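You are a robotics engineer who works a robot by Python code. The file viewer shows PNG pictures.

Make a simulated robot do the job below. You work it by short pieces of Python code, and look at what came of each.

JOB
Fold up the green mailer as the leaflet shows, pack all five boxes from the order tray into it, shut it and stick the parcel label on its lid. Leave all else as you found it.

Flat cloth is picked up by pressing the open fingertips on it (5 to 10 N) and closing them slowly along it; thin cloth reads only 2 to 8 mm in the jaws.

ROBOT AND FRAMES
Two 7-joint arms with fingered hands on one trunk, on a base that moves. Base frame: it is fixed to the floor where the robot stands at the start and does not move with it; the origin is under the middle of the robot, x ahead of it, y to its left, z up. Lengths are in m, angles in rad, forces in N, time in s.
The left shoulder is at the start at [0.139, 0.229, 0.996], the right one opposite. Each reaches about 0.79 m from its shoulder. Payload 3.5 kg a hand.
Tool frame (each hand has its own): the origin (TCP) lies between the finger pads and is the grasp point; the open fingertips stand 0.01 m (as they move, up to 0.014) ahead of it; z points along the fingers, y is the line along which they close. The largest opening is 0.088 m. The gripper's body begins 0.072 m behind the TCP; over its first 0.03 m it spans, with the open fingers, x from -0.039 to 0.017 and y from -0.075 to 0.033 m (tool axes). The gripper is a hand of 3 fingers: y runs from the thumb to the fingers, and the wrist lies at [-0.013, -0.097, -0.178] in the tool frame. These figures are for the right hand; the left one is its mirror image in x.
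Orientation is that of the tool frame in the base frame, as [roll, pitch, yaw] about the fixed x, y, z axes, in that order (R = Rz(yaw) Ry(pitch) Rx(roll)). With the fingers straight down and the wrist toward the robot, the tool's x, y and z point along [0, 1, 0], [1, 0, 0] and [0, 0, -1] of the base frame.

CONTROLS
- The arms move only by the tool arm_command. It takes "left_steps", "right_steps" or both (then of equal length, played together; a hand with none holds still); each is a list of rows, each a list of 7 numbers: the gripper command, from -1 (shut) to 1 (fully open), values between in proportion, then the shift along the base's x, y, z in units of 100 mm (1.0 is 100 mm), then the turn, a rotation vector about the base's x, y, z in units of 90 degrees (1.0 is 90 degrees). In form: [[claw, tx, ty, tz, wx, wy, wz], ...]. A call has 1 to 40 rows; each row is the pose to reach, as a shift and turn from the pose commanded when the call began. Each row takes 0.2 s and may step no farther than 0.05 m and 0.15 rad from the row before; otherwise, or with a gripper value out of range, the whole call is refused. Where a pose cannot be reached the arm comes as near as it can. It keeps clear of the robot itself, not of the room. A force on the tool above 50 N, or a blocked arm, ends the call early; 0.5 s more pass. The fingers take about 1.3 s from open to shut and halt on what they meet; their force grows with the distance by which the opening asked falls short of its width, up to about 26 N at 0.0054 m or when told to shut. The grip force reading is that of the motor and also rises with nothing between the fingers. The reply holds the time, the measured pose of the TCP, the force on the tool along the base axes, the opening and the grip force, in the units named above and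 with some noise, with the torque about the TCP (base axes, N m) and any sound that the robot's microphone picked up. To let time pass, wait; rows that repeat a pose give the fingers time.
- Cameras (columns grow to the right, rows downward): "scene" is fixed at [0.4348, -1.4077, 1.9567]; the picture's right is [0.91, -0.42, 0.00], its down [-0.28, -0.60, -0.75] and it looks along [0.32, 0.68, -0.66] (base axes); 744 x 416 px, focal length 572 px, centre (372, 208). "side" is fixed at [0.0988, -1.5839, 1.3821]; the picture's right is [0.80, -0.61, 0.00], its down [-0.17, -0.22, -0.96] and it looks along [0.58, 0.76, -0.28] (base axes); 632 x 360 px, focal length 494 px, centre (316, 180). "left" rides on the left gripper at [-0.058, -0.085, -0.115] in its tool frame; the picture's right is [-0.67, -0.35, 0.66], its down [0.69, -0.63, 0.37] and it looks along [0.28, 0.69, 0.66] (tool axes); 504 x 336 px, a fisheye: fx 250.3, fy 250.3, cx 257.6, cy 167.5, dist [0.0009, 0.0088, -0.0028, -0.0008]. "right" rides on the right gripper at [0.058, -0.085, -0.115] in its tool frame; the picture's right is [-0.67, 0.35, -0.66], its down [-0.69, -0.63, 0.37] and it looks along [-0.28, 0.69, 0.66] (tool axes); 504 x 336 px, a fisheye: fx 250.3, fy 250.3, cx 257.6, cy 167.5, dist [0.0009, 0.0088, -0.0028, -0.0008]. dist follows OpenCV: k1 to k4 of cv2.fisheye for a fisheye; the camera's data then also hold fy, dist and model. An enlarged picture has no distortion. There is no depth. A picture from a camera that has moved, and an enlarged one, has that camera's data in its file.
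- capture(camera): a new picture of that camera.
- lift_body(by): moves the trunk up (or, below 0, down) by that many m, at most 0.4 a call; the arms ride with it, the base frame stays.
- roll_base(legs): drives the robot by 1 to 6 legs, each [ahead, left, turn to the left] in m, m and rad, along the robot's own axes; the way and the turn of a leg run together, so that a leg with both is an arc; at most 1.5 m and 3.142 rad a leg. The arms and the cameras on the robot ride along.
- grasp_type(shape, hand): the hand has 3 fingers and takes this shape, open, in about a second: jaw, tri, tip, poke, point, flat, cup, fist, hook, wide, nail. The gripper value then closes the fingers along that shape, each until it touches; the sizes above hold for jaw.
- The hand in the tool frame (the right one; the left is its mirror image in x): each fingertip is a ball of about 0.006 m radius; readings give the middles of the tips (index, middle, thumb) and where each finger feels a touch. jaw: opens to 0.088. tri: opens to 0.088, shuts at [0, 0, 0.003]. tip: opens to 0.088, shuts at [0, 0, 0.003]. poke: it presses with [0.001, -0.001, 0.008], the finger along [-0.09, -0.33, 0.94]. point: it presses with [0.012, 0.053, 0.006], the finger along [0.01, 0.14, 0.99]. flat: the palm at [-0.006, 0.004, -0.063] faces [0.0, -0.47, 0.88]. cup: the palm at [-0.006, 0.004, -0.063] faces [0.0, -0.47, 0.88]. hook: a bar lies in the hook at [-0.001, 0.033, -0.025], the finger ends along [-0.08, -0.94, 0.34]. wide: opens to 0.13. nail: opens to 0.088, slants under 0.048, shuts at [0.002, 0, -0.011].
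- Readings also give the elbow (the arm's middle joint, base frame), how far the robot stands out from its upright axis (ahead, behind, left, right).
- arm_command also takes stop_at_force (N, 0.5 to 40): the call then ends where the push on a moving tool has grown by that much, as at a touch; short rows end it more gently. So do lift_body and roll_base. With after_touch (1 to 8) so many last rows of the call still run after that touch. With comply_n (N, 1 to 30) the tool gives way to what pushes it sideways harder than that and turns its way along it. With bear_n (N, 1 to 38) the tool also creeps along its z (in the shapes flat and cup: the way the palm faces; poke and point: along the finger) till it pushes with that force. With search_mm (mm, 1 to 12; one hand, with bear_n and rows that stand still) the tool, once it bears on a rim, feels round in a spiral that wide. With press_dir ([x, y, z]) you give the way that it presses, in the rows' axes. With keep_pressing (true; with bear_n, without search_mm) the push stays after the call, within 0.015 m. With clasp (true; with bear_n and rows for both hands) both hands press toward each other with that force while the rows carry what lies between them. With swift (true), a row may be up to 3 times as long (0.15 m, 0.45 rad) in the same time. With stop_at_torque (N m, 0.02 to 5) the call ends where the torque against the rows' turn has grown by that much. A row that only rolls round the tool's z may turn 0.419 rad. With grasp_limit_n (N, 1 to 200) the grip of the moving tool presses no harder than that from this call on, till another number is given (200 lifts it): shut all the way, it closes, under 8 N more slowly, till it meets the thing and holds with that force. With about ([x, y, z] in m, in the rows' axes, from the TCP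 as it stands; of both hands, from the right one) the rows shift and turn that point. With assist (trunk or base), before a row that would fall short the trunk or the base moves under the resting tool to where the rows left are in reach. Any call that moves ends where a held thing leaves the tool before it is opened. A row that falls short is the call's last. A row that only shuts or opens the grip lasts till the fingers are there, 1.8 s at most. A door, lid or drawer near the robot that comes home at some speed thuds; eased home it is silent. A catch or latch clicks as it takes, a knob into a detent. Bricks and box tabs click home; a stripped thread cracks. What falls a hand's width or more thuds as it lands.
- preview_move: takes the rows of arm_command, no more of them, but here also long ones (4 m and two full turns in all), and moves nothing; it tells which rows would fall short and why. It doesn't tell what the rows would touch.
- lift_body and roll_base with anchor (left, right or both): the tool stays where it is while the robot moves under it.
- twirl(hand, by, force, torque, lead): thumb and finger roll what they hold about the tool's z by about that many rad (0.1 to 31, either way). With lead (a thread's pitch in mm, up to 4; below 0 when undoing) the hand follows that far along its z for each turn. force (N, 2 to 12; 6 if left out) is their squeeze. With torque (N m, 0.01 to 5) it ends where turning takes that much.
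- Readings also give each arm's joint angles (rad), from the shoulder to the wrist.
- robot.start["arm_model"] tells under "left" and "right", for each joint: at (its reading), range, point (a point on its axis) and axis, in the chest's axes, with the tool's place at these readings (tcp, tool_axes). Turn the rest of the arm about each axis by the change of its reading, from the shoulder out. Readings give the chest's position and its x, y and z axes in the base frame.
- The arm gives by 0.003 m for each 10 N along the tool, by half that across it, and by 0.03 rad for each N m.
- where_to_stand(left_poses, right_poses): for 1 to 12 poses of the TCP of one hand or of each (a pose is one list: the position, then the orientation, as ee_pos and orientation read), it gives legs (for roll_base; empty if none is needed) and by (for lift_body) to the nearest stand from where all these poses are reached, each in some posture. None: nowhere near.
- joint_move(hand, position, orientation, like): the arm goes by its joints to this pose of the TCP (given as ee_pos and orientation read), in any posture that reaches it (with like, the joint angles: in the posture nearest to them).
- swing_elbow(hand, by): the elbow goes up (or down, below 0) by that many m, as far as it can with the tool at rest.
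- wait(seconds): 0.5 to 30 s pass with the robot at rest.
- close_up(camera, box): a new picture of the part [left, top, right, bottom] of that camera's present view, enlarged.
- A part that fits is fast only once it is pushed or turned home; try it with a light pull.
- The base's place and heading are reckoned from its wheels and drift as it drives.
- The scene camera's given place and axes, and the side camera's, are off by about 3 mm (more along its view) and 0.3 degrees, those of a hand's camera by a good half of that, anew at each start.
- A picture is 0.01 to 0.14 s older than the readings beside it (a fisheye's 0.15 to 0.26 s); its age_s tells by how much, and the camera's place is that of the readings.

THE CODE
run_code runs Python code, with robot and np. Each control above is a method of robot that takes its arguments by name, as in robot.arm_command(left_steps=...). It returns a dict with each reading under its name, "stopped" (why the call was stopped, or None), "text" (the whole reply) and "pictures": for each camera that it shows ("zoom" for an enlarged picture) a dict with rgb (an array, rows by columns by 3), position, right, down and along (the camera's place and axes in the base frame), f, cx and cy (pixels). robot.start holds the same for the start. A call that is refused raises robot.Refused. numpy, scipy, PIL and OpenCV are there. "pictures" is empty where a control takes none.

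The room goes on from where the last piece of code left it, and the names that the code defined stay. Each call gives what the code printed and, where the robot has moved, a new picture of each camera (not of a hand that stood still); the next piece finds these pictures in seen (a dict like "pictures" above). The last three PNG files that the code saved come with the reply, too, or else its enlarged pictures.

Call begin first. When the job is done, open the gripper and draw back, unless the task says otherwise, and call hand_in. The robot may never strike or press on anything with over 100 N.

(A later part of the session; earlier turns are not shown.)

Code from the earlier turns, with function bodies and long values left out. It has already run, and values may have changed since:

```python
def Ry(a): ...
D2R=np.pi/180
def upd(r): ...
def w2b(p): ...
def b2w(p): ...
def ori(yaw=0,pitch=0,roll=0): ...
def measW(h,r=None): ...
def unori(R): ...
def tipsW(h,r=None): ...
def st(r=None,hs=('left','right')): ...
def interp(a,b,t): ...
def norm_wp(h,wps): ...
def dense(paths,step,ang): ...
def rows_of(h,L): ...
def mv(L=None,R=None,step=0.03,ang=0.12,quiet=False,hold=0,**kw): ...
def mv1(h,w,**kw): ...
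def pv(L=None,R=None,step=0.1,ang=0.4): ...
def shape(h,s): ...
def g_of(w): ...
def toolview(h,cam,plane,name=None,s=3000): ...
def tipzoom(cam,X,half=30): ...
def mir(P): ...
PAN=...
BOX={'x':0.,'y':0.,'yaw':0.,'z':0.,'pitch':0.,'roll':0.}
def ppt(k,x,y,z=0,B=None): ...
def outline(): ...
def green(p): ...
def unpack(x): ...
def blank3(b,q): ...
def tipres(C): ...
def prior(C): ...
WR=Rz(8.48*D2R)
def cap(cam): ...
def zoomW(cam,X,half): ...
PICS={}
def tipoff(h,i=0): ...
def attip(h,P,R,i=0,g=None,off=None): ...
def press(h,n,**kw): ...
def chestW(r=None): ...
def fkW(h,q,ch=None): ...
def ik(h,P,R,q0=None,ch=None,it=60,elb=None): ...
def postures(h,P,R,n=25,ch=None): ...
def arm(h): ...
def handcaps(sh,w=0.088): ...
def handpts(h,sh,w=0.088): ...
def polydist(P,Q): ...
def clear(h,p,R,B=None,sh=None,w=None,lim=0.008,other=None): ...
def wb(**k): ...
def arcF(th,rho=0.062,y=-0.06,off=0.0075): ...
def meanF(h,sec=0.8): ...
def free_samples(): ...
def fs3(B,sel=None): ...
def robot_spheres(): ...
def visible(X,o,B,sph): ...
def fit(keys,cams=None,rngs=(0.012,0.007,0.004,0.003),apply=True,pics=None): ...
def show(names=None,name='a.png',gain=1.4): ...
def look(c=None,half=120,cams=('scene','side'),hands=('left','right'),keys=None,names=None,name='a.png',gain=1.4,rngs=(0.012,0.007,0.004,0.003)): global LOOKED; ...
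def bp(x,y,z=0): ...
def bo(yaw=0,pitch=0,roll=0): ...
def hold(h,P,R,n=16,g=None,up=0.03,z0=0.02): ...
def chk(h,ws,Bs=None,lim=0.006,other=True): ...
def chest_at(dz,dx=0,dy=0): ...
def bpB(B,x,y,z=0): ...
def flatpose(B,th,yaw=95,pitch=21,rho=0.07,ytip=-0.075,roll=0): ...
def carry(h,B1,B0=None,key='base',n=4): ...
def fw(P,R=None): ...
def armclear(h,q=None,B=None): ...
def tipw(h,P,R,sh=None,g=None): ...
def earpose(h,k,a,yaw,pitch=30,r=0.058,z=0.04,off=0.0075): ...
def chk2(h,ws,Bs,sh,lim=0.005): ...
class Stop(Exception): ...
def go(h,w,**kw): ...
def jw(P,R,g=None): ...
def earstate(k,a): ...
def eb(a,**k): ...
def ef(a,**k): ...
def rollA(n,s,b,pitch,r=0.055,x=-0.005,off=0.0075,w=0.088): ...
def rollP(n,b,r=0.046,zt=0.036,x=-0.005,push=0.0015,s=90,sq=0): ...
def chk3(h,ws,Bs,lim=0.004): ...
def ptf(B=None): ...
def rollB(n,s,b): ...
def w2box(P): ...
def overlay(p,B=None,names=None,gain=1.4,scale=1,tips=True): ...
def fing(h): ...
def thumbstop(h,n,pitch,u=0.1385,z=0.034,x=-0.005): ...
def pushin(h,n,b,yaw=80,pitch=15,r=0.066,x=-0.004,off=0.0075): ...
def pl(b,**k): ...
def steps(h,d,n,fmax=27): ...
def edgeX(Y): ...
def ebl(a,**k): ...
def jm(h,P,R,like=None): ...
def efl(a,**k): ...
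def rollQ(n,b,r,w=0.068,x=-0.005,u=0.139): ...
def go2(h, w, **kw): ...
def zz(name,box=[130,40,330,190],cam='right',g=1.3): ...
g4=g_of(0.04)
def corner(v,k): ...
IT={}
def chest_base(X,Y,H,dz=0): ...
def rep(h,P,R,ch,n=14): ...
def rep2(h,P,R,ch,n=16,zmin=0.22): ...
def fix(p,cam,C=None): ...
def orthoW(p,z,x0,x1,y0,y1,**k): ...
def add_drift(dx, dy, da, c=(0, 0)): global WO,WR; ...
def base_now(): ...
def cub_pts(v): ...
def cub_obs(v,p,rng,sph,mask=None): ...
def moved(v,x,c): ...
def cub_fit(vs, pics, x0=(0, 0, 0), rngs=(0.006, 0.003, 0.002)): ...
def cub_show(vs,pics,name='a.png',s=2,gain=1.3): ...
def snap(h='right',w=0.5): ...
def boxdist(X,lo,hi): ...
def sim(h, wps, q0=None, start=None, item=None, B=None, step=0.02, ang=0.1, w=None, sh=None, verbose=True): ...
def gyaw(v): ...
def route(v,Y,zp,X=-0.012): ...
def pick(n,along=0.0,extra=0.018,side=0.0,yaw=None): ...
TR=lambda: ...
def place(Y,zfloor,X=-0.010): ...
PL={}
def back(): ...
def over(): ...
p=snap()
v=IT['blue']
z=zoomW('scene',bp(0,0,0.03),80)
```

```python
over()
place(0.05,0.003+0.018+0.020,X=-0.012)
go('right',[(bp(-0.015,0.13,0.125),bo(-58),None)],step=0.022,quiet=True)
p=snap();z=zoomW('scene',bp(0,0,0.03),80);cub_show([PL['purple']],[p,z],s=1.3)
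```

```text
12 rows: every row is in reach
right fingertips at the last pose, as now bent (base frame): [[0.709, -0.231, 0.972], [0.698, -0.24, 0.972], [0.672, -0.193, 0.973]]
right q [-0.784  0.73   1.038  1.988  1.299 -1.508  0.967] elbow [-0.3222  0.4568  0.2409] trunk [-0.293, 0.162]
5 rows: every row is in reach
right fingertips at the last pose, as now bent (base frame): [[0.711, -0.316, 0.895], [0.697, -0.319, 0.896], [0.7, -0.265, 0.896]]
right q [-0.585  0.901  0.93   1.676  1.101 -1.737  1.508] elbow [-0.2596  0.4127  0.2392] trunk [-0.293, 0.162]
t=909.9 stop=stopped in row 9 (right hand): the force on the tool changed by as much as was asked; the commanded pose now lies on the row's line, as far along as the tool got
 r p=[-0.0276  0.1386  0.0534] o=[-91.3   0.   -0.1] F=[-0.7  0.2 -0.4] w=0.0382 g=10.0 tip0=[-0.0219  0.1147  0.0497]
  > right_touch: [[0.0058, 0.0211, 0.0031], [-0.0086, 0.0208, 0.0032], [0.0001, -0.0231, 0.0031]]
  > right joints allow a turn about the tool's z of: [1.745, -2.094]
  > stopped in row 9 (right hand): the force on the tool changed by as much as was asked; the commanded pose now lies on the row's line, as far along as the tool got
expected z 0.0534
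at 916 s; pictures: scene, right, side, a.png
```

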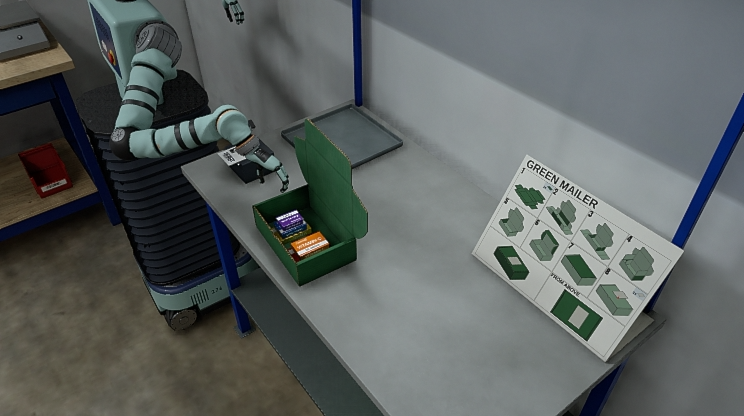

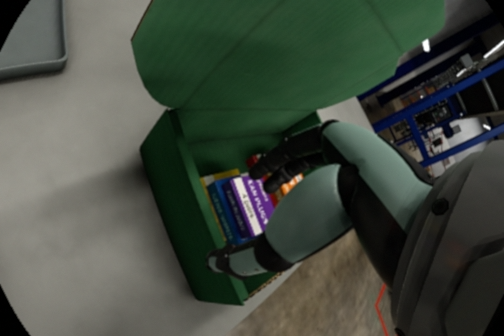

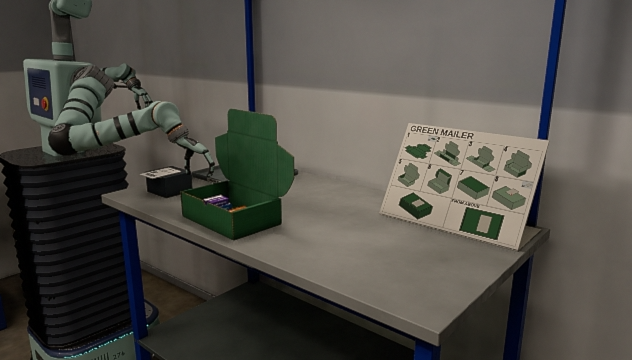

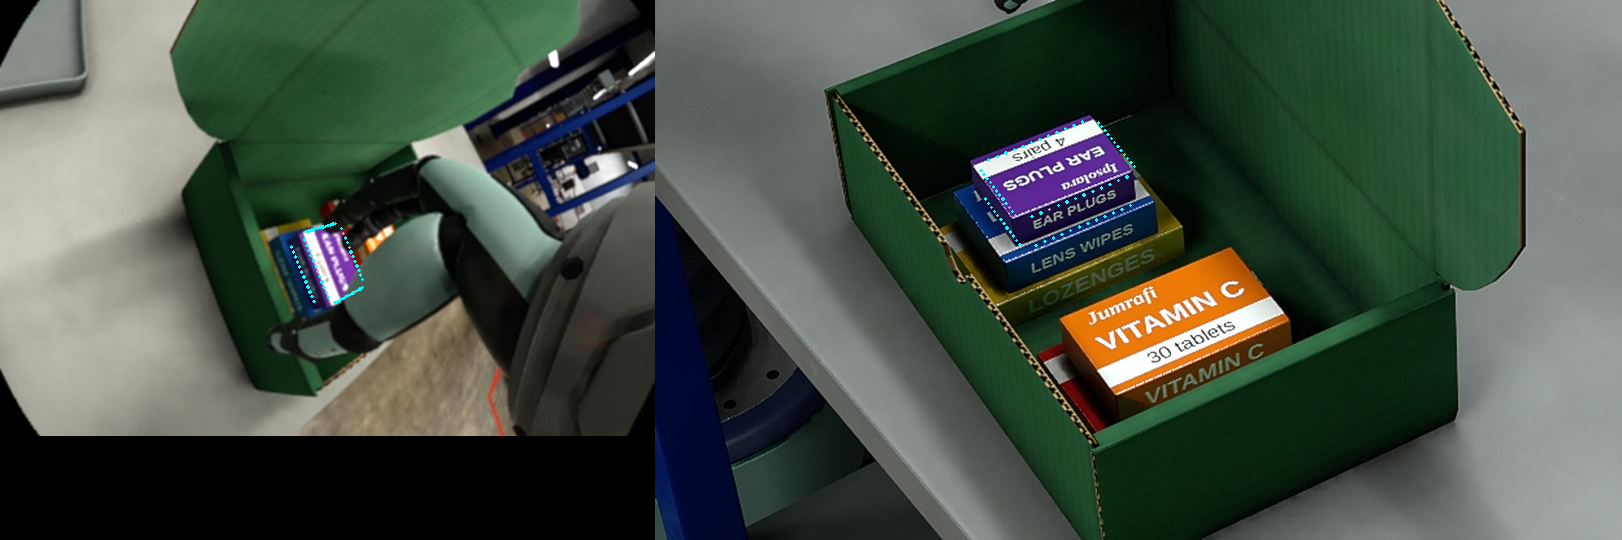

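```python
g3=g_of(0.032)
ws=[(bp(-0.018,0.127,0.12),bo(-90),g3),(bp(-0.018,0.127,0.052),bo(-90),g3)]
sim('right',ws)
r=pv(R=ws+[(bp(-0.018,0.037,0.052),bo(-90),g3)])
if 'every row' in r['text']:
    go('right',ws[:1],step=0.02,ang=0.08,quiet=True,hold=2);arm('right')
    go('right',ws[1:],step=0.01,stop_at_force=4,quiet=True)
    go('right',[(None,None,-1)],hold=2,grasp_limit_n=12)
    go('right',carry('right',wb(x=-0.017,y=0.0,yaw=1.0),n=3),step=0.005,ang=0.05,stop_at_force=8)
    go('right',[(None,None,g3)],hold=2,quiet=True)
    p,R=measW('right');go('right',[(p+[0,0,0.08],R,None)],step=0.012,quiet=True)
    BOX.update(x=-0.017,y=0.0,yaw=0.5);upd(robot.wait(seconds=0.5))
    look(hands=('right',),keys='x y yaw',rngs=(0.015,0.008,0.004,0.003))
print(PAN['lfL'][3]);print(PAN['tuck'][3])
```

```text
0 mg 0.39 err 0.0000 e [-0.3   0.43  0.23] [-0.7  0.8  0.9  2.   1.2 -1.9  1.8] {}
1 mg 0.47 err 0.0000 e [-0.29  0.45  0.21] [-0.6  0.7  0.8  1.9  1.  -1.7  1.7] {'hand:sL': 11, 'hand:tL': 11, 'hand:iL': 13}
4 rows: every row is in reach
right fingertips at the last pose, as now bent (base frame): [[0.707, -0.34, 0.9], [0.692, -0.341, 0.901], [0.694, -0.271, 0.902]]
right q [-0.712  0.81   0.929  2.021  1.196 -1.922  1.777] elbow [-0.2989  0.4348  0.2399] trunk [-0.294, 0.16]
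t=923.3 stop=None
 r p=[-0.0318  0.2167  0.0502] o=[-91.   -0.3  -0.4] F=[0.3 0.4 0.5] w=0.0070 g=12.4 tip0=[-0.0272  0.2085  0.047 ]
  > left_mean force: [0.02, -0.07, -0.03]
  > right_mean force: [0.07, -0.05, 0.15]
  > right_touch: [[0.0053, 0.0052, 0.0031], [-0.01, 0.0051, 0.0029], [0.0003, -0.0048, 0.0017]]
  > right joints allow a turn about the tool's z of: [0.873, -5.236]
t=927.8 stop=None
 r p=[-0.037   0.1282  0.0519] o=[-89.   -0.1   0.1] F=[-0.  -0.3 -0.3] w=0.0074 g=12.0 tip0=[-0.0321  0.1202  0.0488]
  > right_touch: [[0.0049, 0.0042, 0.0025], [-0.0085, 0.0054, 0.0028], [0.0002, -0.0046, 0.0013]]
  > right joints allow a turn about the tool's z of: [1.745, -1.92]
fit {'x': '-14.7(0.1)', 'y': '2.6(0.2)', 'yaw': '1.6(0.1)'} n 1067 med 0.52
[(0.1645, 0.1187), (0.1655, 0.127), (0.171, 0.14), (0.181, 0.153), (0.196, 0.165), (0.214, 0.177), (0.233, 0.187), (0.294, 0.187), (0.318, 0.1187)]
[(0.325, -0.114), (0.376, -0.114), (0.3905, -0.108), (0.3965, -0.094), (0.3965, 0.094), (0.3905, 0.108), (0.376, 0.114), (0.325, 0.114)]
at 932 s; pictures: scene, right, side, a.png
```

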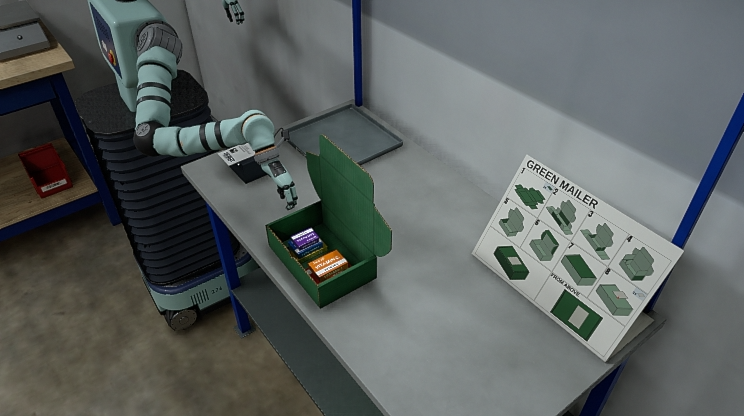

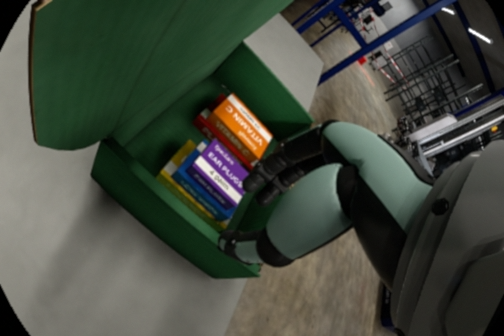

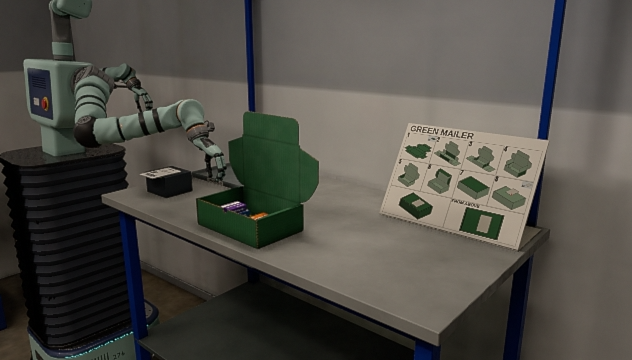

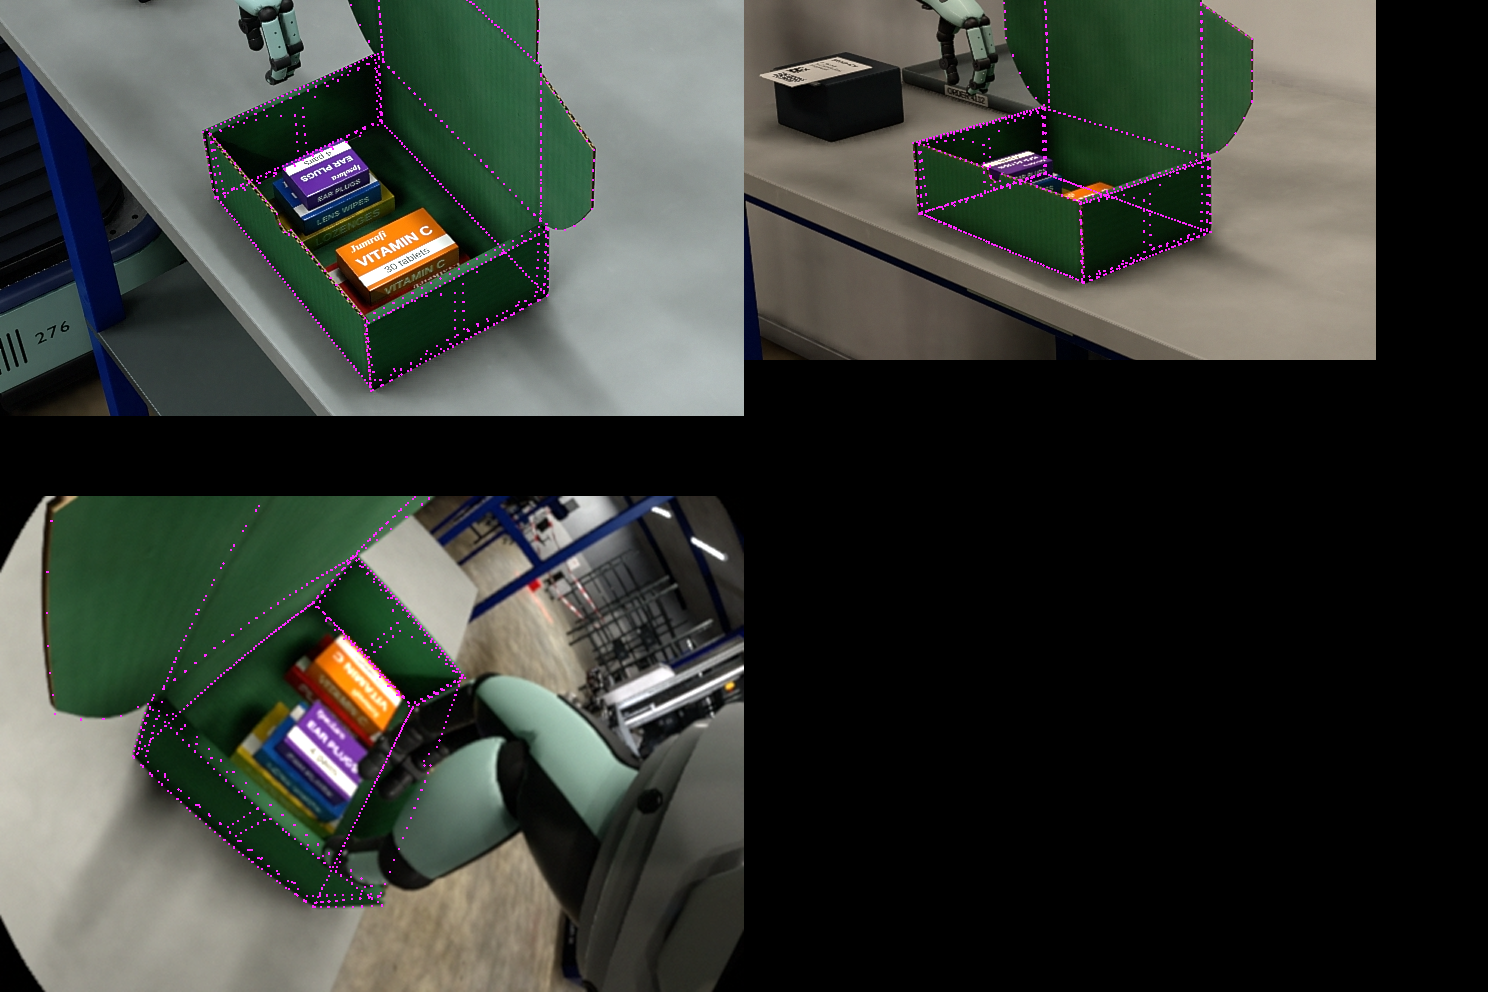

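```python
ws=[([-0.03,0.24,0.15],ori(-55),None),([-0.01,0.335,0.16],ori(-15),None),([0.08,0.37,0.17],ori(-3),None),([0.24,0.47,0.19],ori(10,10),None),([0.27,0.56,0.19],ori(45,10),None)]
sim('right',ws);r=pv(R=ws,step=0.05,ang=0.2)
if 'every row' in r['text']:
    go('right',ws,step=0.028,ang=0.1);arm('right')
    b=base_now();print(b)
    r=upd(robot.roll_base(legs=[[-0.41,0,0]]));print(r['stopped'],base_now())
    if not r['stopped']:
        b=base_now();r=upd(robot.roll_base(legs=[[0.0,float(0.005-b[1])*0.98,0]]));print(r['stopped'],base_now());st()
```

```text
0 mg 0.31 err 0.0000 e [-0.34  0.45  0.25] [-0.8  0.7  1.1  2.1  1.4 -1.5  1. ] {}
1 mg 0.26 err 0.0000 e [-0.35  0.47  0.26] [-0.9  0.7  1.1  2.2  1.8 -1.5  0.3] {}
2 mg 0.28 err 0.0000 e [-0.29  0.41  0.27] [-0.7  0.9  1.   2.2  1.8 -1.5  0.4] {}
3 mg 0.30 err 0.0000 e [-0.15  0.37  0.27] [-0.2  1.2  0.4  2.1  1.6 -1.3  0.5] {}
4 mg 0.39 err 0.0000 e [-0.07  0.37  0.26] [ 0.2  1.2  0.1  2.   2.  -1.3 -0. ] {}
17 rows: every row is in reach
right fingertips at the last pose, as now bent (base frame): [[0.952, 0.184, 1.042], [0.963, 0.176, 1.042], [0.929, 0.147, 1.035]]
t=938.6 stop=None
 r p=[0.2706 0.5602 0.1918] o=[45.2  9.8 -0.3] F=[-0.3 -0.6  0.7] w=0.0321 g=0.1 tip0=[0.2826 0.5789 0.1916]
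  > right joints allow a turn about the tool's z of: [1.92, -1.396]
right q [ 0.154  1.225  0.115  2.009  1.972 -1.314 -0.002] elbow [-0.0707  0.3696  0.2728] trunk [-0.294, 0.16]
[-0.1596  0.8909  0.1706]
None [-0.5733  0.8936  0.2279]
None [-0.5752 -0.0097 -0.0586]
t=946.4 stop=None
 l p=[-0.1552  0.1889  0.1999] o=[-79.2  10.1  -0.5] F=[-0.3  0.7  0.3] w=0.0397 g=0.0 tip0=[-0.1557  0.1622  0.2007]
 r p=[-0.1483 -0.3472  0.1931] o=[44.8  9.9 -0.3] F=[-0.3  0.8  0.5] w=0.0321 g=0.0 tip0=[-0.136  -0.3286  0.1929]
at 946 s; pictures: scene, right, left, side
```

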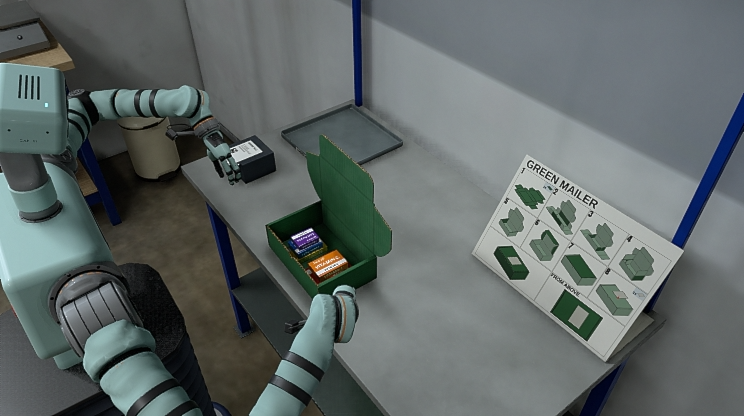

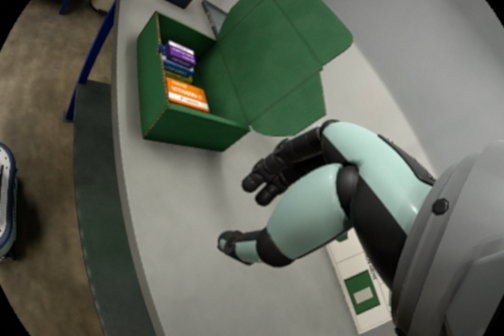

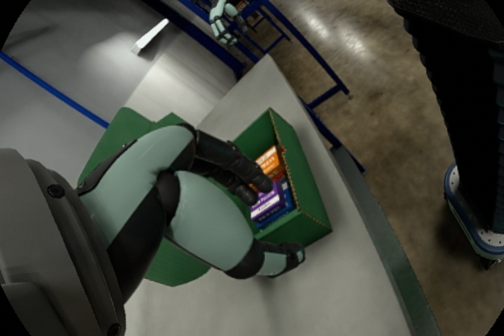

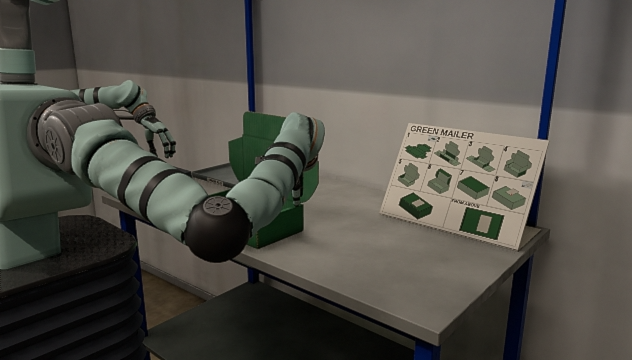

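```python
def redrift(rngs=(0.02,0.012,0.007,0.004,0.003),hands=('left','right')):
    upd(robot.wait(seconds=0.5))
    for h in hands: PICS[h]=cap(h)
    for h in hands: fit(['x','y','yaw'],cams=[h],rngs=rngs,apply=False)
    B=fit(['x','y','yaw'],cams=list(hands),rngs=rngs,apply=False)
    add_drift(B['x']-BOX['x'],B['y']-BOX['y'],B['yaw']-BOX['yaw'],(BOX['x'],BOX['y']));print('base',base_now())
redrift()
b=base_now()
r=upd(robot.roll_base(legs=[[float(-0.468-b[0]),float(0.003-b[1]),float((1.5-b[2])*D2R)]],stop_at_force=10));print(r['stopped'],base_now())
redrift(rngs=(0.008,0.005,0.003))
look();st()
```

```text
fit {'x': '-26.4(0.4)', 'y': '-30.3(0.6)', 'yaw': '0.2(0.2)'} n 195 med 1.0
fit {'x': '-25.7(0.3)', 'y': '-32.6(0.4)', 'yaw': '0.7(0.1)'} n 400 med 0.85
fit {'x': '-25.9(0.2)', 'y': '-32.5(0.3)', 'yaw': '0.4(0.1)'} n 600 med 0.99
base [-0.5645  0.0143  1.1154]
None [-0.4624  0.0048  1.1727]
fit {'x': '-14.0(0.3)', 'y': '3.7(0.5)', 'yaw': '2.1(0.1)'} n 356 med 0.87
fit {'x': '-14.6(0.3)', 'y': '0.0(0.3)', 'yaw': '1.7(0.1)'} n 343 med 0.57
fit {'x': '-13.7(0.2)', 'y': '1.0(0.2)', 'yaw': '2.2(0.1)'} n 686 med 0.96
base [-0.4635  0.0107  0.6377]
t=950.1 stop=None
 l p=[-0.0523  0.215   0.2006] o=[-78.3   9.9  -0.3] F=[ 0.7 -0.1  0.9] w=0.0397 g=0.1 tip0=[-0.0524  0.1883  0.2013]
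 r p=[-0.0347 -0.3206  0.1909] o=[45.8  9.9 -0.2] F=[ 1.2  0.7 -0.7] w=0.0321 g=0.2 tip0=[-0.0228 -0.3018  0.1907]
  > left_mean force: [0.13, -0.23, -0.03]
  > right_mean force: [0.07, -0.15, -0.04]
at 950 s; pictures: scene, right, left, side, a.png
```

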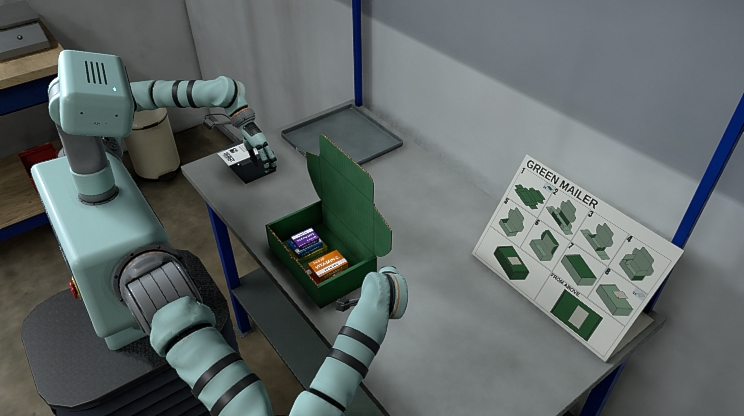

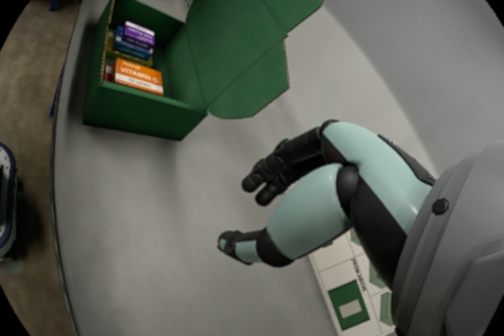

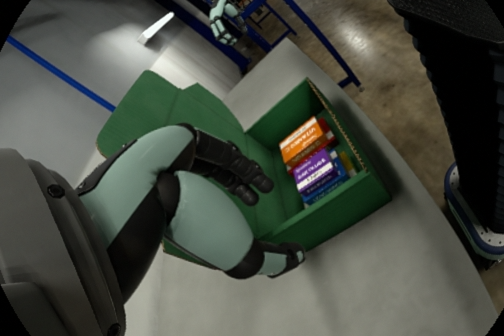

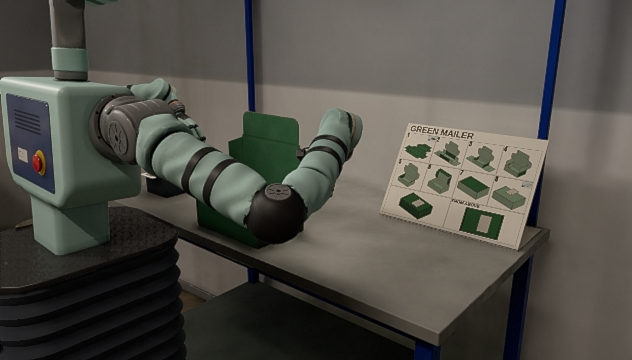

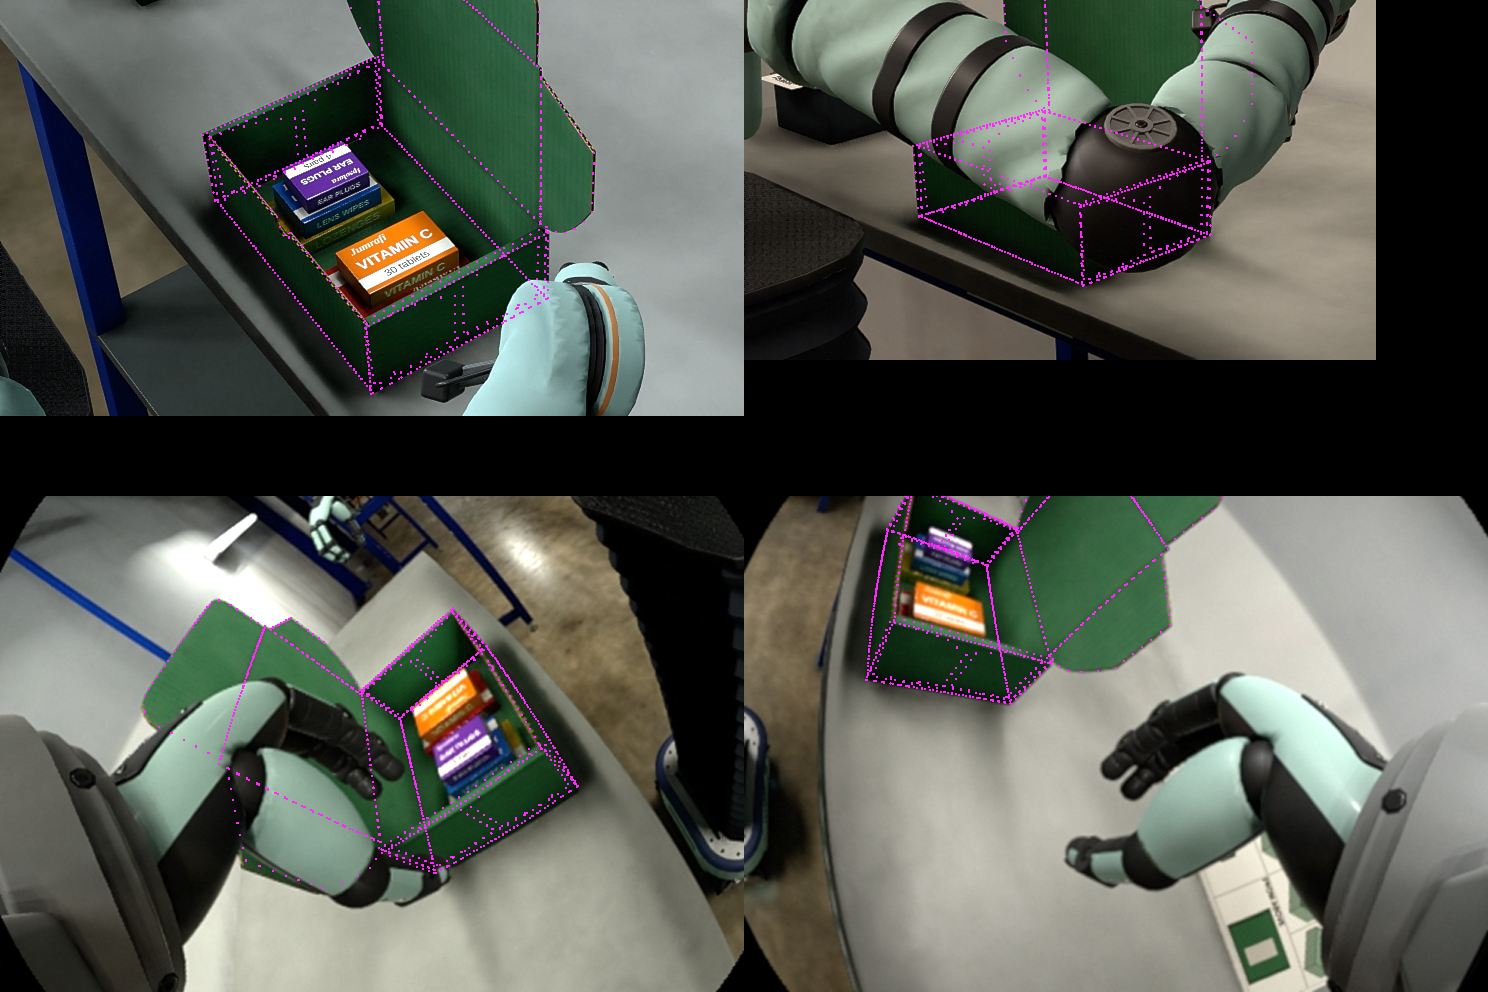

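```python
g2=g_of(0.022)
HR=[(bp(-0.02,-0.2,0.17),bo(60,5),g2),(bp(-0.008,-0.048,0.125),bo(65,0),g2),(bp(-0.008,-0.048,0.0515),bo(65,0),g2)]
qR=sim('right',HR)
def lidB(lam,th,**k): return wb(lid=lam+90-BOX['back'],tuck=th,**k)
def tuckpose(lam,th,pitch,y=0.06,r=0.056,g=None):
    R=bo(0,pitch);return (ppt('tuck',0.325+r,y,0,lidB(lam,th))-R@[0,0,0.003],R,g)
TS=[(0,0,15),(5,15,35),(6,28,48),(0,50,60),(-8,72,68),(-14,88,74),(-18,100,78)]
TW=[tuckpose(*t) for t in TS]
pre=[([-0.04,0.16,0.30],ori(-40,15),g4),(TW[0][0]+[-0.03,0,0.05],TW[0][1],g4),(TW[0][0]+[0,0,0.04],TW[0][1],g4),(TW[0][0],TW[0][1],g4)]
q=sim('left',pre);prev=pre[-1]
for t,w in zip(TS[1:],TW[1:]):
    q=sim('left',[w],q0=q,start=prev[:2],B=lidB(t[0],t[1]),w=0.003);prev=w
    print('    ',np.round(w2box(w[0]),3),clear('left',w[0],w[1],lidB(t[0],t[1]),sh='jaw',w=0.003,lim=0.02,other=HR[-1]),clear('right',HR[-1][0],HR[-1][1],lidB(t[0],t[1]),sh='jaw',w=0.022,lim=0.03))
```

```text
0 mg 0.47 err 0.0000 e [-0.28 -0.47  0.25] [ 0.6  1.1 -0.3  2.   1.9 -1.4  0.1] {}
1 mg 0.48 err 0.0000 e [-0.2  -0.37  0.22] [ 0.8  0.7 -0.7  1.9  1.6 -1.5  0.4] {}
2 mg 0.62 err 0.0000 e [-0.22 -0.36  0.18] [ 0.7  0.6 -0.7  1.8  1.4 -1.4  0.2] {}
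0 mg 0.20 err 0.0000 e [-0.27  0.51  0.4 ] [ 1.1  1.4 -0.7  2.3  1.6 -1.1  0.9] {}
1 mg 0.21 err 0.0000 e [-0.15  0.36  0.46] [ 1.7  0.8 -1.2  2.   1.6 -2.   2.1] {}
2 mg 0.61 err 0.0000 e [-0.14  0.35  0.45] [ 1.7  0.8 -1.1  1.9  1.5 -1.9  2. ] {}
3 mg 0.62 err 0.0000 e [-0.14  0.35  0.42] [ 1.6  0.8 -1.2  1.9  1.4 -1.9  2. ] {'hand:tuck': 12}
0 mg 0.32 err 0.0000 e [-0.14  0.36  0.41] [ 1.6  0.8 -1.3  2.2  1.1 -2.1  2.4] {'hand:tuck': -5}
     [0.051 0.06  0.297] {'mid:tuck': -0.3, 'thumb:tuck': 0.0, 'index:tuck': -1.1} {}
0 mg 0.24 err 0.0000 e [-0.13  0.35  0.38] [ 1.5  0.7 -1.4  2.3  0.9 -2.3  2.6] {'hand:tuck': -7}
     [0.035 0.06  0.29 ] {'mid:tuck': -0.2, 'thumb:tuck': 0.0, 'index:tuck': -0.9} {}
0 mg 0.24 err 0.0000 e [-0.13  0.35  0.36] [ 1.4  0.7 -1.5  2.2  0.6 -2.4  2.7] {'hand:tuck': -1}
     [0.04 0.06 0.28] {'mid:tuck': -0.1, 'thumb:tuck': 0.1, 'index:tuck': -0.1} {}
0 mg 0.25 err 0.0000 e [-0.13  0.34  0.35] [ 1.4  0.7 -1.7  2.1  0.4 -2.4  2.8] {'hand:tuck': -1}
     [0.055 0.06  0.267] {'mid:tuck': -0.0, 'thumb:tuck': 0.1, 'index:tuck': -0.0} {}
0 mg 0.18 err 0.0000 e [-0.13  0.33  0.33] [ 1.4  0.6 -1.7  2.   0.3 -2.4  2.8] {'hand:tuck': -3}
     [0.069 0.06  0.254] {'mid:tuck': -0.0, 'thumb:tuck': 0.0, 'index:tuck': -0.0} {}
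0 mg 0.13 err 0.0000 e [-0.13  0.32  0.32] [ 1.4  0.6 -1.8  1.9  0.2 -2.4  2.9] {'hand:tuck': 1}
     [0.078 0.06  0.243] {'mid:tuck': -0.0, 'thumb:tuck': -0.1, 'index:tuck': -0.0} {}
at 950 s; pictures: none, as the robot has not moved
```

```python
for w in (TW[0],TW[3],TW[-1]):
    for m,q,e in postures('left',w[0],w[1],20)[:4]: print(round(m,2),np.round(q,2),np.round(e,2))
    print()
q0=postures('left',TW[3][0],TW[3][1],20)[0][1]
q=sim('left',TW[:3][::-1]+pre[::-1][1:],q0=q0,start=TW[3][:2],verbose=True)
q=sim('left',TW[4:],q0=q0,start=TW[3][:2],B=lidB(-10,80))
```

```text
0.63 [ 1.31  0.57 -0.77  1.88  1.34 -2.22  1.94] [-0.13  0.33  0.32]
0.63 [ 1.5   0.73 -1.03  1.89  1.39 -1.99  2.01] [-0.13  0.35  0.39]
0.62 [ 1.3   0.56 -0.75  1.88  1.33 -2.24  1.93] [-0.13  0.32  0.32]
0.49 [ 1.2   0.43 -0.6   1.87  1.26 -2.37  1.86] [-0.14  0.3   0.28]

0.32 [ 0.35 -0.07 -0.55  2.19 -0.52 -1.17  0.88] [-0.33  0.21  0.08]
0.32 [ 0.38 -0.03 -0.57  2.19 -0.5  -1.21  0.93] [-0.32  0.22  0.08]
0.31 [ 0.47  0.1  -0.64  2.2  -0.44 -1.36  1.12] [-0.3   0.25  0.1 ]
0.31 [ 0.55  0.21 -0.71  2.2  -0.36 -1.49  1.27] [-0.27  0.28  0.11]

0.61 [ 0.56  0.35 -0.86  1.9  -0.92 -1.26  1.79] [-0.27  0.32  0.12]
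0.61 [ 0.59  0.37 -0.88  1.9  -0.89 -1.31  1.82] [-0.26  0.32  0.13]
0.61 [ 0.64  0.42 -0.95  1.9   1.52  1.4  -2.06] [-0.25  0.33  0.14]
0.58 [ 0.41  0.17 -0.67  1.89 -1.14 -0.97  1.62] [-0.31  0.28  0.09]

0 mg 0.16 err 0.0000 e [-0.32  0.16  0.1 ] [ 0.4 -0.2 -0.4  2.2 -0.3 -1.5  0.7] {'arm:table': 20, 'hand:tuck': 21}
1 mg 0.03 err 0.0000 e [-0.28  0.12  0.14] [ 0.6 -0.4 -0.3  2.1 -0.1 -1.8  0.7] {'hand:tuck': 1}
2 mg 0.03 err 0.0000 e [-0.22  0.1   0.2 ] [ 1.  -0.4  0.1  1.9  0.3 -2.2  0.9] {'hand:tuck': -3}
3 mg 0.03 err 0.0001 e [-0.2   0.1   0.23] [ 1.1 -0.4  0.1  1.8  0.3 -2.4  0.9] {'hand:tuck': 19}
4 mg 0.03 err 0.0000 e [-0.2   0.1   0.23] [ 1.1 -0.4  0.1  1.9  0.5 -2.6  1.1] {}
5 mg 0.03 err 0.0360 e [-0.2   0.3   0.17] [ 0.8  0.3  0.2  2.3  2.  -2.8  1.3] {}
0 mg 0.37 err 0.0000 e [-0.34  0.23  0.08] [ 0.3  0.  -0.6  2.1 -0.8 -1.   1.1] {'arm:table': 11, 'hand:tuck': 22}
1 mg 0.43 err 0.0000 e [-0.34  0.24  0.08] [ 0.3  0.  -0.6  2.  -1.1 -0.8  1.3] {'arm:table': 11, 'hand:tuck': 21}
2 mg 0.46 err 0.0001 e [-0.34  0.25  0.08] [ 0.3  0.1 -0.6  1.9 -1.3 -0.8  1.5] {'arm:table': 11, 'hand:tuck': 9}
at 950 s; pictures: none, as the robot has not moved
```

```python
def tuckpose(lam,th,pitch,y=0.06,r=0.056,g=None,beta=0):
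    R=bo(0,pitch)@Ry(beta*D2R);return (ppt('tuck',0.325+r,y,0,lidB(lam,th))-R@[0,0,0.003],R,g)
print(tuckpose(0,0,15,beta=-30)[1]@[0,0,1])
for beta in (-30,):
    TW=[tuckpose(*t,beta=beta,y=0.05) for t in TS]
    pre=[([-0.04,0.18,0.30],ori(-40,15),g4),(TW[0][0]+[-0.03,0,0.05],TW[0][1],g4),(TW[0][0]+[0,0,0.04],TW[0][1],g4),(TW[0][0],TW[0][1],g4)]
    q=sim('left',pre);prev=pre[-1]
    for t,w in zip(TS[1:],TW[1:]):
        q=sim('left',[w],q0=q,start=prev[:2],B=lidB(t[0],t[1]),w=0.003);prev=w
        print('    ',np.round(w2box(w[0]),3),clear('left',w[0],w[1],lidB(t[0],t[1]),sh='jaw',w=0.003,lim=0.02,other=HR[-1]))
```

```text
[ 0.2382 -0.4935 -0.8365]
0 mg 0.21 err 0.0000 e [-0.29  0.52  0.4 ] [ 1.1  1.5 -0.7  2.3  1.7 -1.   0.8] {}
1 mg 0.23 err 0.0000 e [-0.17  0.42  0.39] [ 1.4  1.  -0.9  2.1  1.3 -1.4  2. ] {}
2 mg 0.49 err 0.0000 e [-0.16  0.41  0.38] [ 1.4  0.9 -0.9  2.   1.3 -1.4  1.9] {}
3 mg 0.52 err 0.0000 e [-0.17  0.41  0.35] [ 1.3  0.9 -0.9  2.   1.1 -1.3  1.9] {'hand:tuck': 12}
0 mg 0.26 err 0.0000 e [-0.19  0.43  0.31] [ 1.1  0.9 -0.9  2.3  0.6 -1.4  2. ] {'hand:tuck': -5}
     [0.051 0.051 0.297] {'mid:tuck': 0.9, 'thumb:tuck': -0.0, 'index:tuck': -1.1}
0 mg 0.19 err 0.0000 e [-0.2   0.43  0.27] [ 1.   0.9 -1.   2.3  0.2 -1.3  2.1] {'hand:tuck': -7}
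     [0.035 0.052 0.29 ] {'mid:tuck': 0.9, 'thumb:tuck': -0.0, 'index:tuck': -0.8}
0 mg 0.20 err 0.0000 e [-0.22  0.43  0.25] [ 0.9  0.9 -1.   2.3 -0.2 -1.2  2.1] {'hand:tuck': -1}
     [0.041 0.051 0.28 ] {'mid:tuck': 0.7, 'thumb:tuck': 0.0, 'index:tuck': -0.5}
0 mg 0.31 err 0.0000 e [-0.22  0.42  0.23] [ 0.8  0.8 -1.1  2.1 -0.5 -1.1  2.2] {'hand:tuck': -1}
     [0.056 0.052 0.267] {'mid:tuck': 0.3, 'thumb:tuck': 0.0, 'index:tuck': -0.2}
0 mg 0.43 err 0.0000 e [-0.22  0.42  0.22] [ 0.8  0.8 -1.1  2.  -0.8 -1.1  2.3] {'hand:tuck': -3}
     [0.069 0.051 0.254] {'mid:tuck': -0.0, 'thumb:tuck': 0.0, 'index:tuck': -0.0}
0 mg 0.55 err 0.0000 e [-0.22  0.41  0.21] [ 0.8  0.8 -1.1  1.9 -0.9 -1.1  2.5] {'hand:tuck': 1}
     [0.078 0.051 0.243] {'mid:tuck': -0.3, 'thumb:tuck': -0.2, 'index:tuck': 0.2}
at 950 s; pictures: none, as the robot has not moved
```

```python
r=pv(R=HR);r2=pv(L=pre)
if 'every row' in r['text'] and 'every row' in r2['text']:
    go('left',pre[:3],step=0.025,quiet=True);arm('left')
    go('right',HR[:2],step=0.025,quiet=True);arm('right')
    go('right',[(HR[2][0]+[0,0,0.006],HR[2][1],None)],step=0.01,stop_at_force=4,quiet=True)
    go('left',pre[3:],step=0.008,stop_at_force=3,quiet=True)
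    press('right',12,rows=10)
    look(c=bp(0.03,0,0.16),half=150,keys='x y yaw lid tuck',rngs=(0.006,0.004,0.003));st()
```

```text
5 rows: every row is in reach
right fingertips at the last pose, as now bent (base frame): [[0.727, -0.491, 0.899], [0.741, -0.495, 0.899], [0.72, -0.534, 0.9]]
6 rows: every row is in reach
left fingertips at the last pose, as now bent (base frame): [[0.83, -0.403, 1.158], [0.829, -0.389, 1.152], [0.779, -0.405, 1.144]]
left q [ 1.365  0.929 -0.867  1.983  1.264 -1.382  1.899] elbow [-0.1632  0.4102  0.3748] trunk [-0.295, 0.159]
right q [ 0.846  0.7   -0.702  1.929  1.571 -1.504  0.387] elbow [-0.1952 -0.3716  0.2228] trunk [-0.295, 0.159]
t=964.9 stop=None
 r p=[-0.0221 -0.0443  0.0488] o=[67.   0.2 -0.1] F=[-0.  -0.3 13. ] w=0.0216 g=0.1 tip0=[-0.0198 -0.0269  0.0459]
  > left_mean force: [-0.24, 0.17, 0.15]
  > right_mean force: [-0.14, -0.31, 9.13]
  > right_still pressing with: 12
  > right_touch: [-, -, [0.0028, -0.0205, 0.0098]]
  > right joints allow a turn about the tool's z of: [1.92, -4.189]
fit {'x': '-13.8(0.2)', 'y': '3.6(0.2)', 'yaw': '1.7(0.1)', 'lid': '1.7(0.2)', 'tuck': '-0.4(0.7)'} n 787 med 0.56
t=964.9 stop=None
 l p=[0.0685 0.0572 0.3034] o=[  1.6  14.9 -30.1] F=[0.4 0.1 0.2] w=0.0398 g=0.0 tip0=[0.0938 0.0511 0.3095]
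 r p=[-0.0221 -0.0443  0.0488] o=[67.   0.2 -0.1] F=[-0.  -0.3 13. ] w=0.0216 g=0.1 tip0=[-0.0198 -0.0269  0.0459]
  > left_mean force: [-0.24, 0.17, 0.15]
  > right_mean force: [-0.14, -0.31, 9.13]
  > right_still pressing with: 12
  > right_touch: [-, -, [0.0028, -0.0205, 0.0098]]
  > right joints allow a turn about the tool's z of: [1.92, -4.189]
at 965 s; pictures: scene, right, left, side, a.png
```

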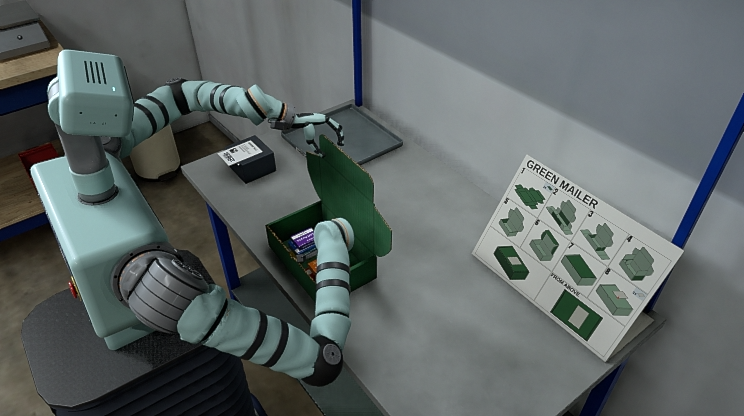

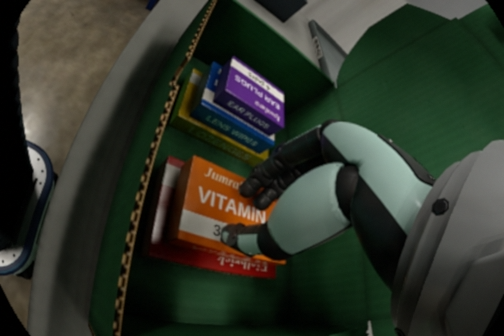

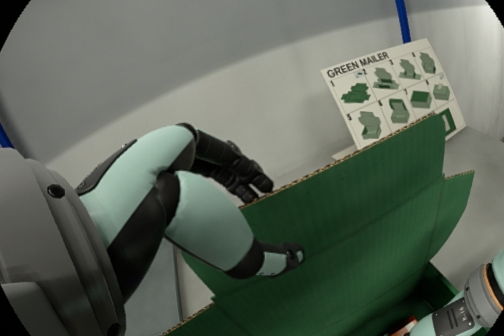

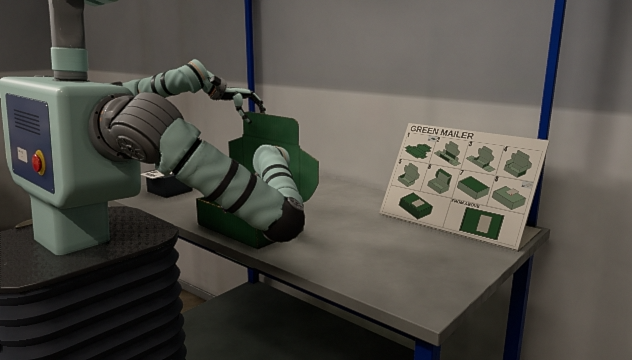

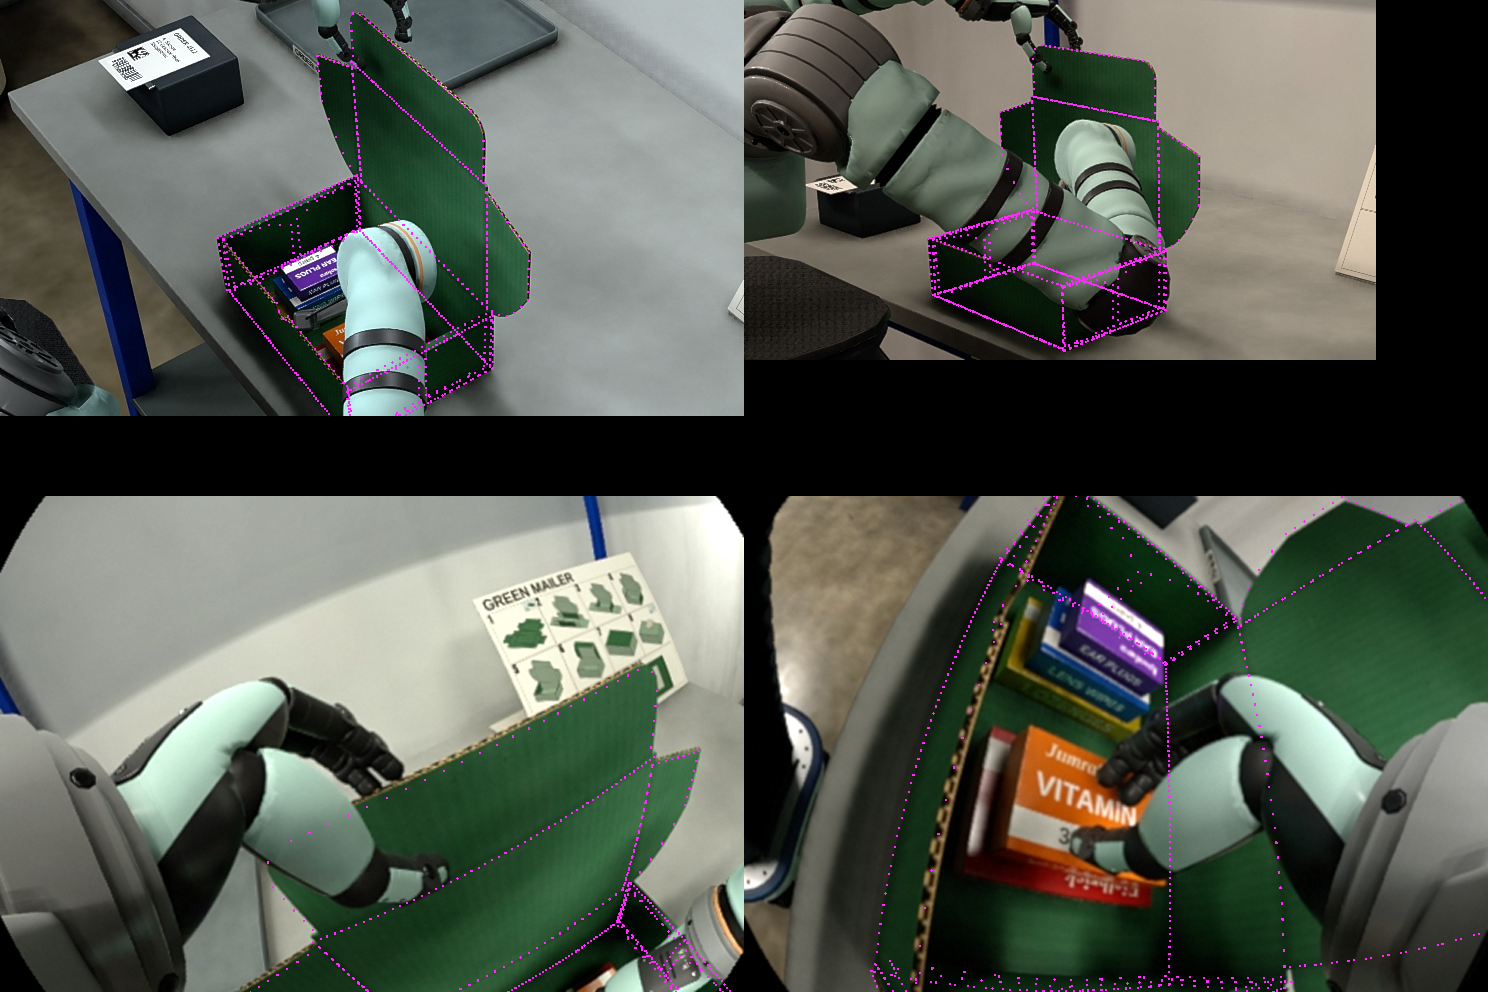

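```python
TW=[tuckpose(*t,beta=-30,y=0.05) for t in TS]
go('left',[TW[0]],step=0.004,quiet=True)
go('left',[(None,None,-1)],hold=2,grasp_limit_n=20)
for t,w in zip(TS[1:4],TW[1:4]):
    r=go('left',[w],step=0.005,ang=0.06,stop_at_force=10,quiet=True,hold=2)
    print(t,np.round(np.array(r['left_wrist_force'])@WR,1),r['left_width'],r['left_touch'],w2box(measW('left')[0]))
BOX.update(lidB(0,50));upd(robot.wait(seconds=0.5))
look(c=bp(0.03,0,0.16),half=150,keys='x y yaw lid tuck',rngs=(0.012,0.006,0.004,0.003));st()
```

```text
t=968.5 stop=None
 l p=[0.0704 0.0558 0.3004] o=[  1.9  15.  -29.6] F=[ 0.1 -0.3  0. ] w=0.0001 g=20.2 tip0=[0.0712 0.049  0.3008]
  > left_mean force: [-0.12, 0.03, 0.04]
  > left_touch: [[-0.0061, -0.0023, 0.0017], [0.0096, -0.003, 0.001], [0.0001, -0.0058, 0.0032]]
  > right_mean force: [-0.34, 0.16, 11.02]
  > right_still pressing with: 12
  > right_touch: [[0.008, 0.0143, 0.0094], [-0.0067, 0.0138, 0.0093], [0.0047, -0.0157, 0.0087]]
  > left joints allow a turn about the tool's z of: [0.698, -0.873]
(5, 15, 35) [-1.2 -2.5  0.7] 0.0001 [[-0.0066, -0.002, 0.0019], [0.0089, -0.0045, 0.0012], [0.0002, -0.0054, 0.0033]] [0.0484 0.0515 0.2971]
(6, 28, 48) [-2.  -2.7  6.2] 0.0001 [[-0.0071, 0.0028, -0.0116], [0.0086, -0.0039, 0.0024], [0.0002, -0.0046, 0.0033]] [0.0332 0.0512 0.2902]
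(0, 50, 60) [-1.7 -2.2  7.3] 0.0001 [[-0.0058, 0.0004, 0.0042], [0.0084, -0.0021, 0.0022], [-0.0005, -0.0036, 0.0023]] [0.0424 0.0524 0.2803]
fit {'x': '-13.6(0.2)', 'y': '4.4(0.3)', 'yaw': '1.5(0.1)', 'lid': '3.5(0.1)', 'tuck': '48.2(0.4)'} n 785 med 0.53
t=974.3 stop=None
 l p=[0.0271 0.0573 0.2802] o=[  1.8  60.5 -30. ] F=[-1.9 -1.6  8.1] w=0.0001 g=20.5 tip0=[0.0287 0.0496 0.2821]
 r p=[-0.0234 -0.0458  0.0488] o=[66.9  0.3 -0.2] F=[ 0.6 -0.7 12.4] w=0.0221 g=0.1 tip0=[-0.0212 -0.0277  0.0463]
  > left_mean force: [-1.46, -2.7, 8.01]
  > left_touch: [[-0.0064, -0.0006, 0.003], [0.0081, -0.0029, 0.0023], [0.0003, -0.0044, 0.0015]]
  > right_mean force: [0.7, -0.44, 13.0]
  > right_still pressing with: 12
  > right_touch: [[0.0078, 0.0176, 0.0101], -, [0.0033, -0.0212, 0.0099]]
at 974 s; pictures: scene, left, side, a.png
```

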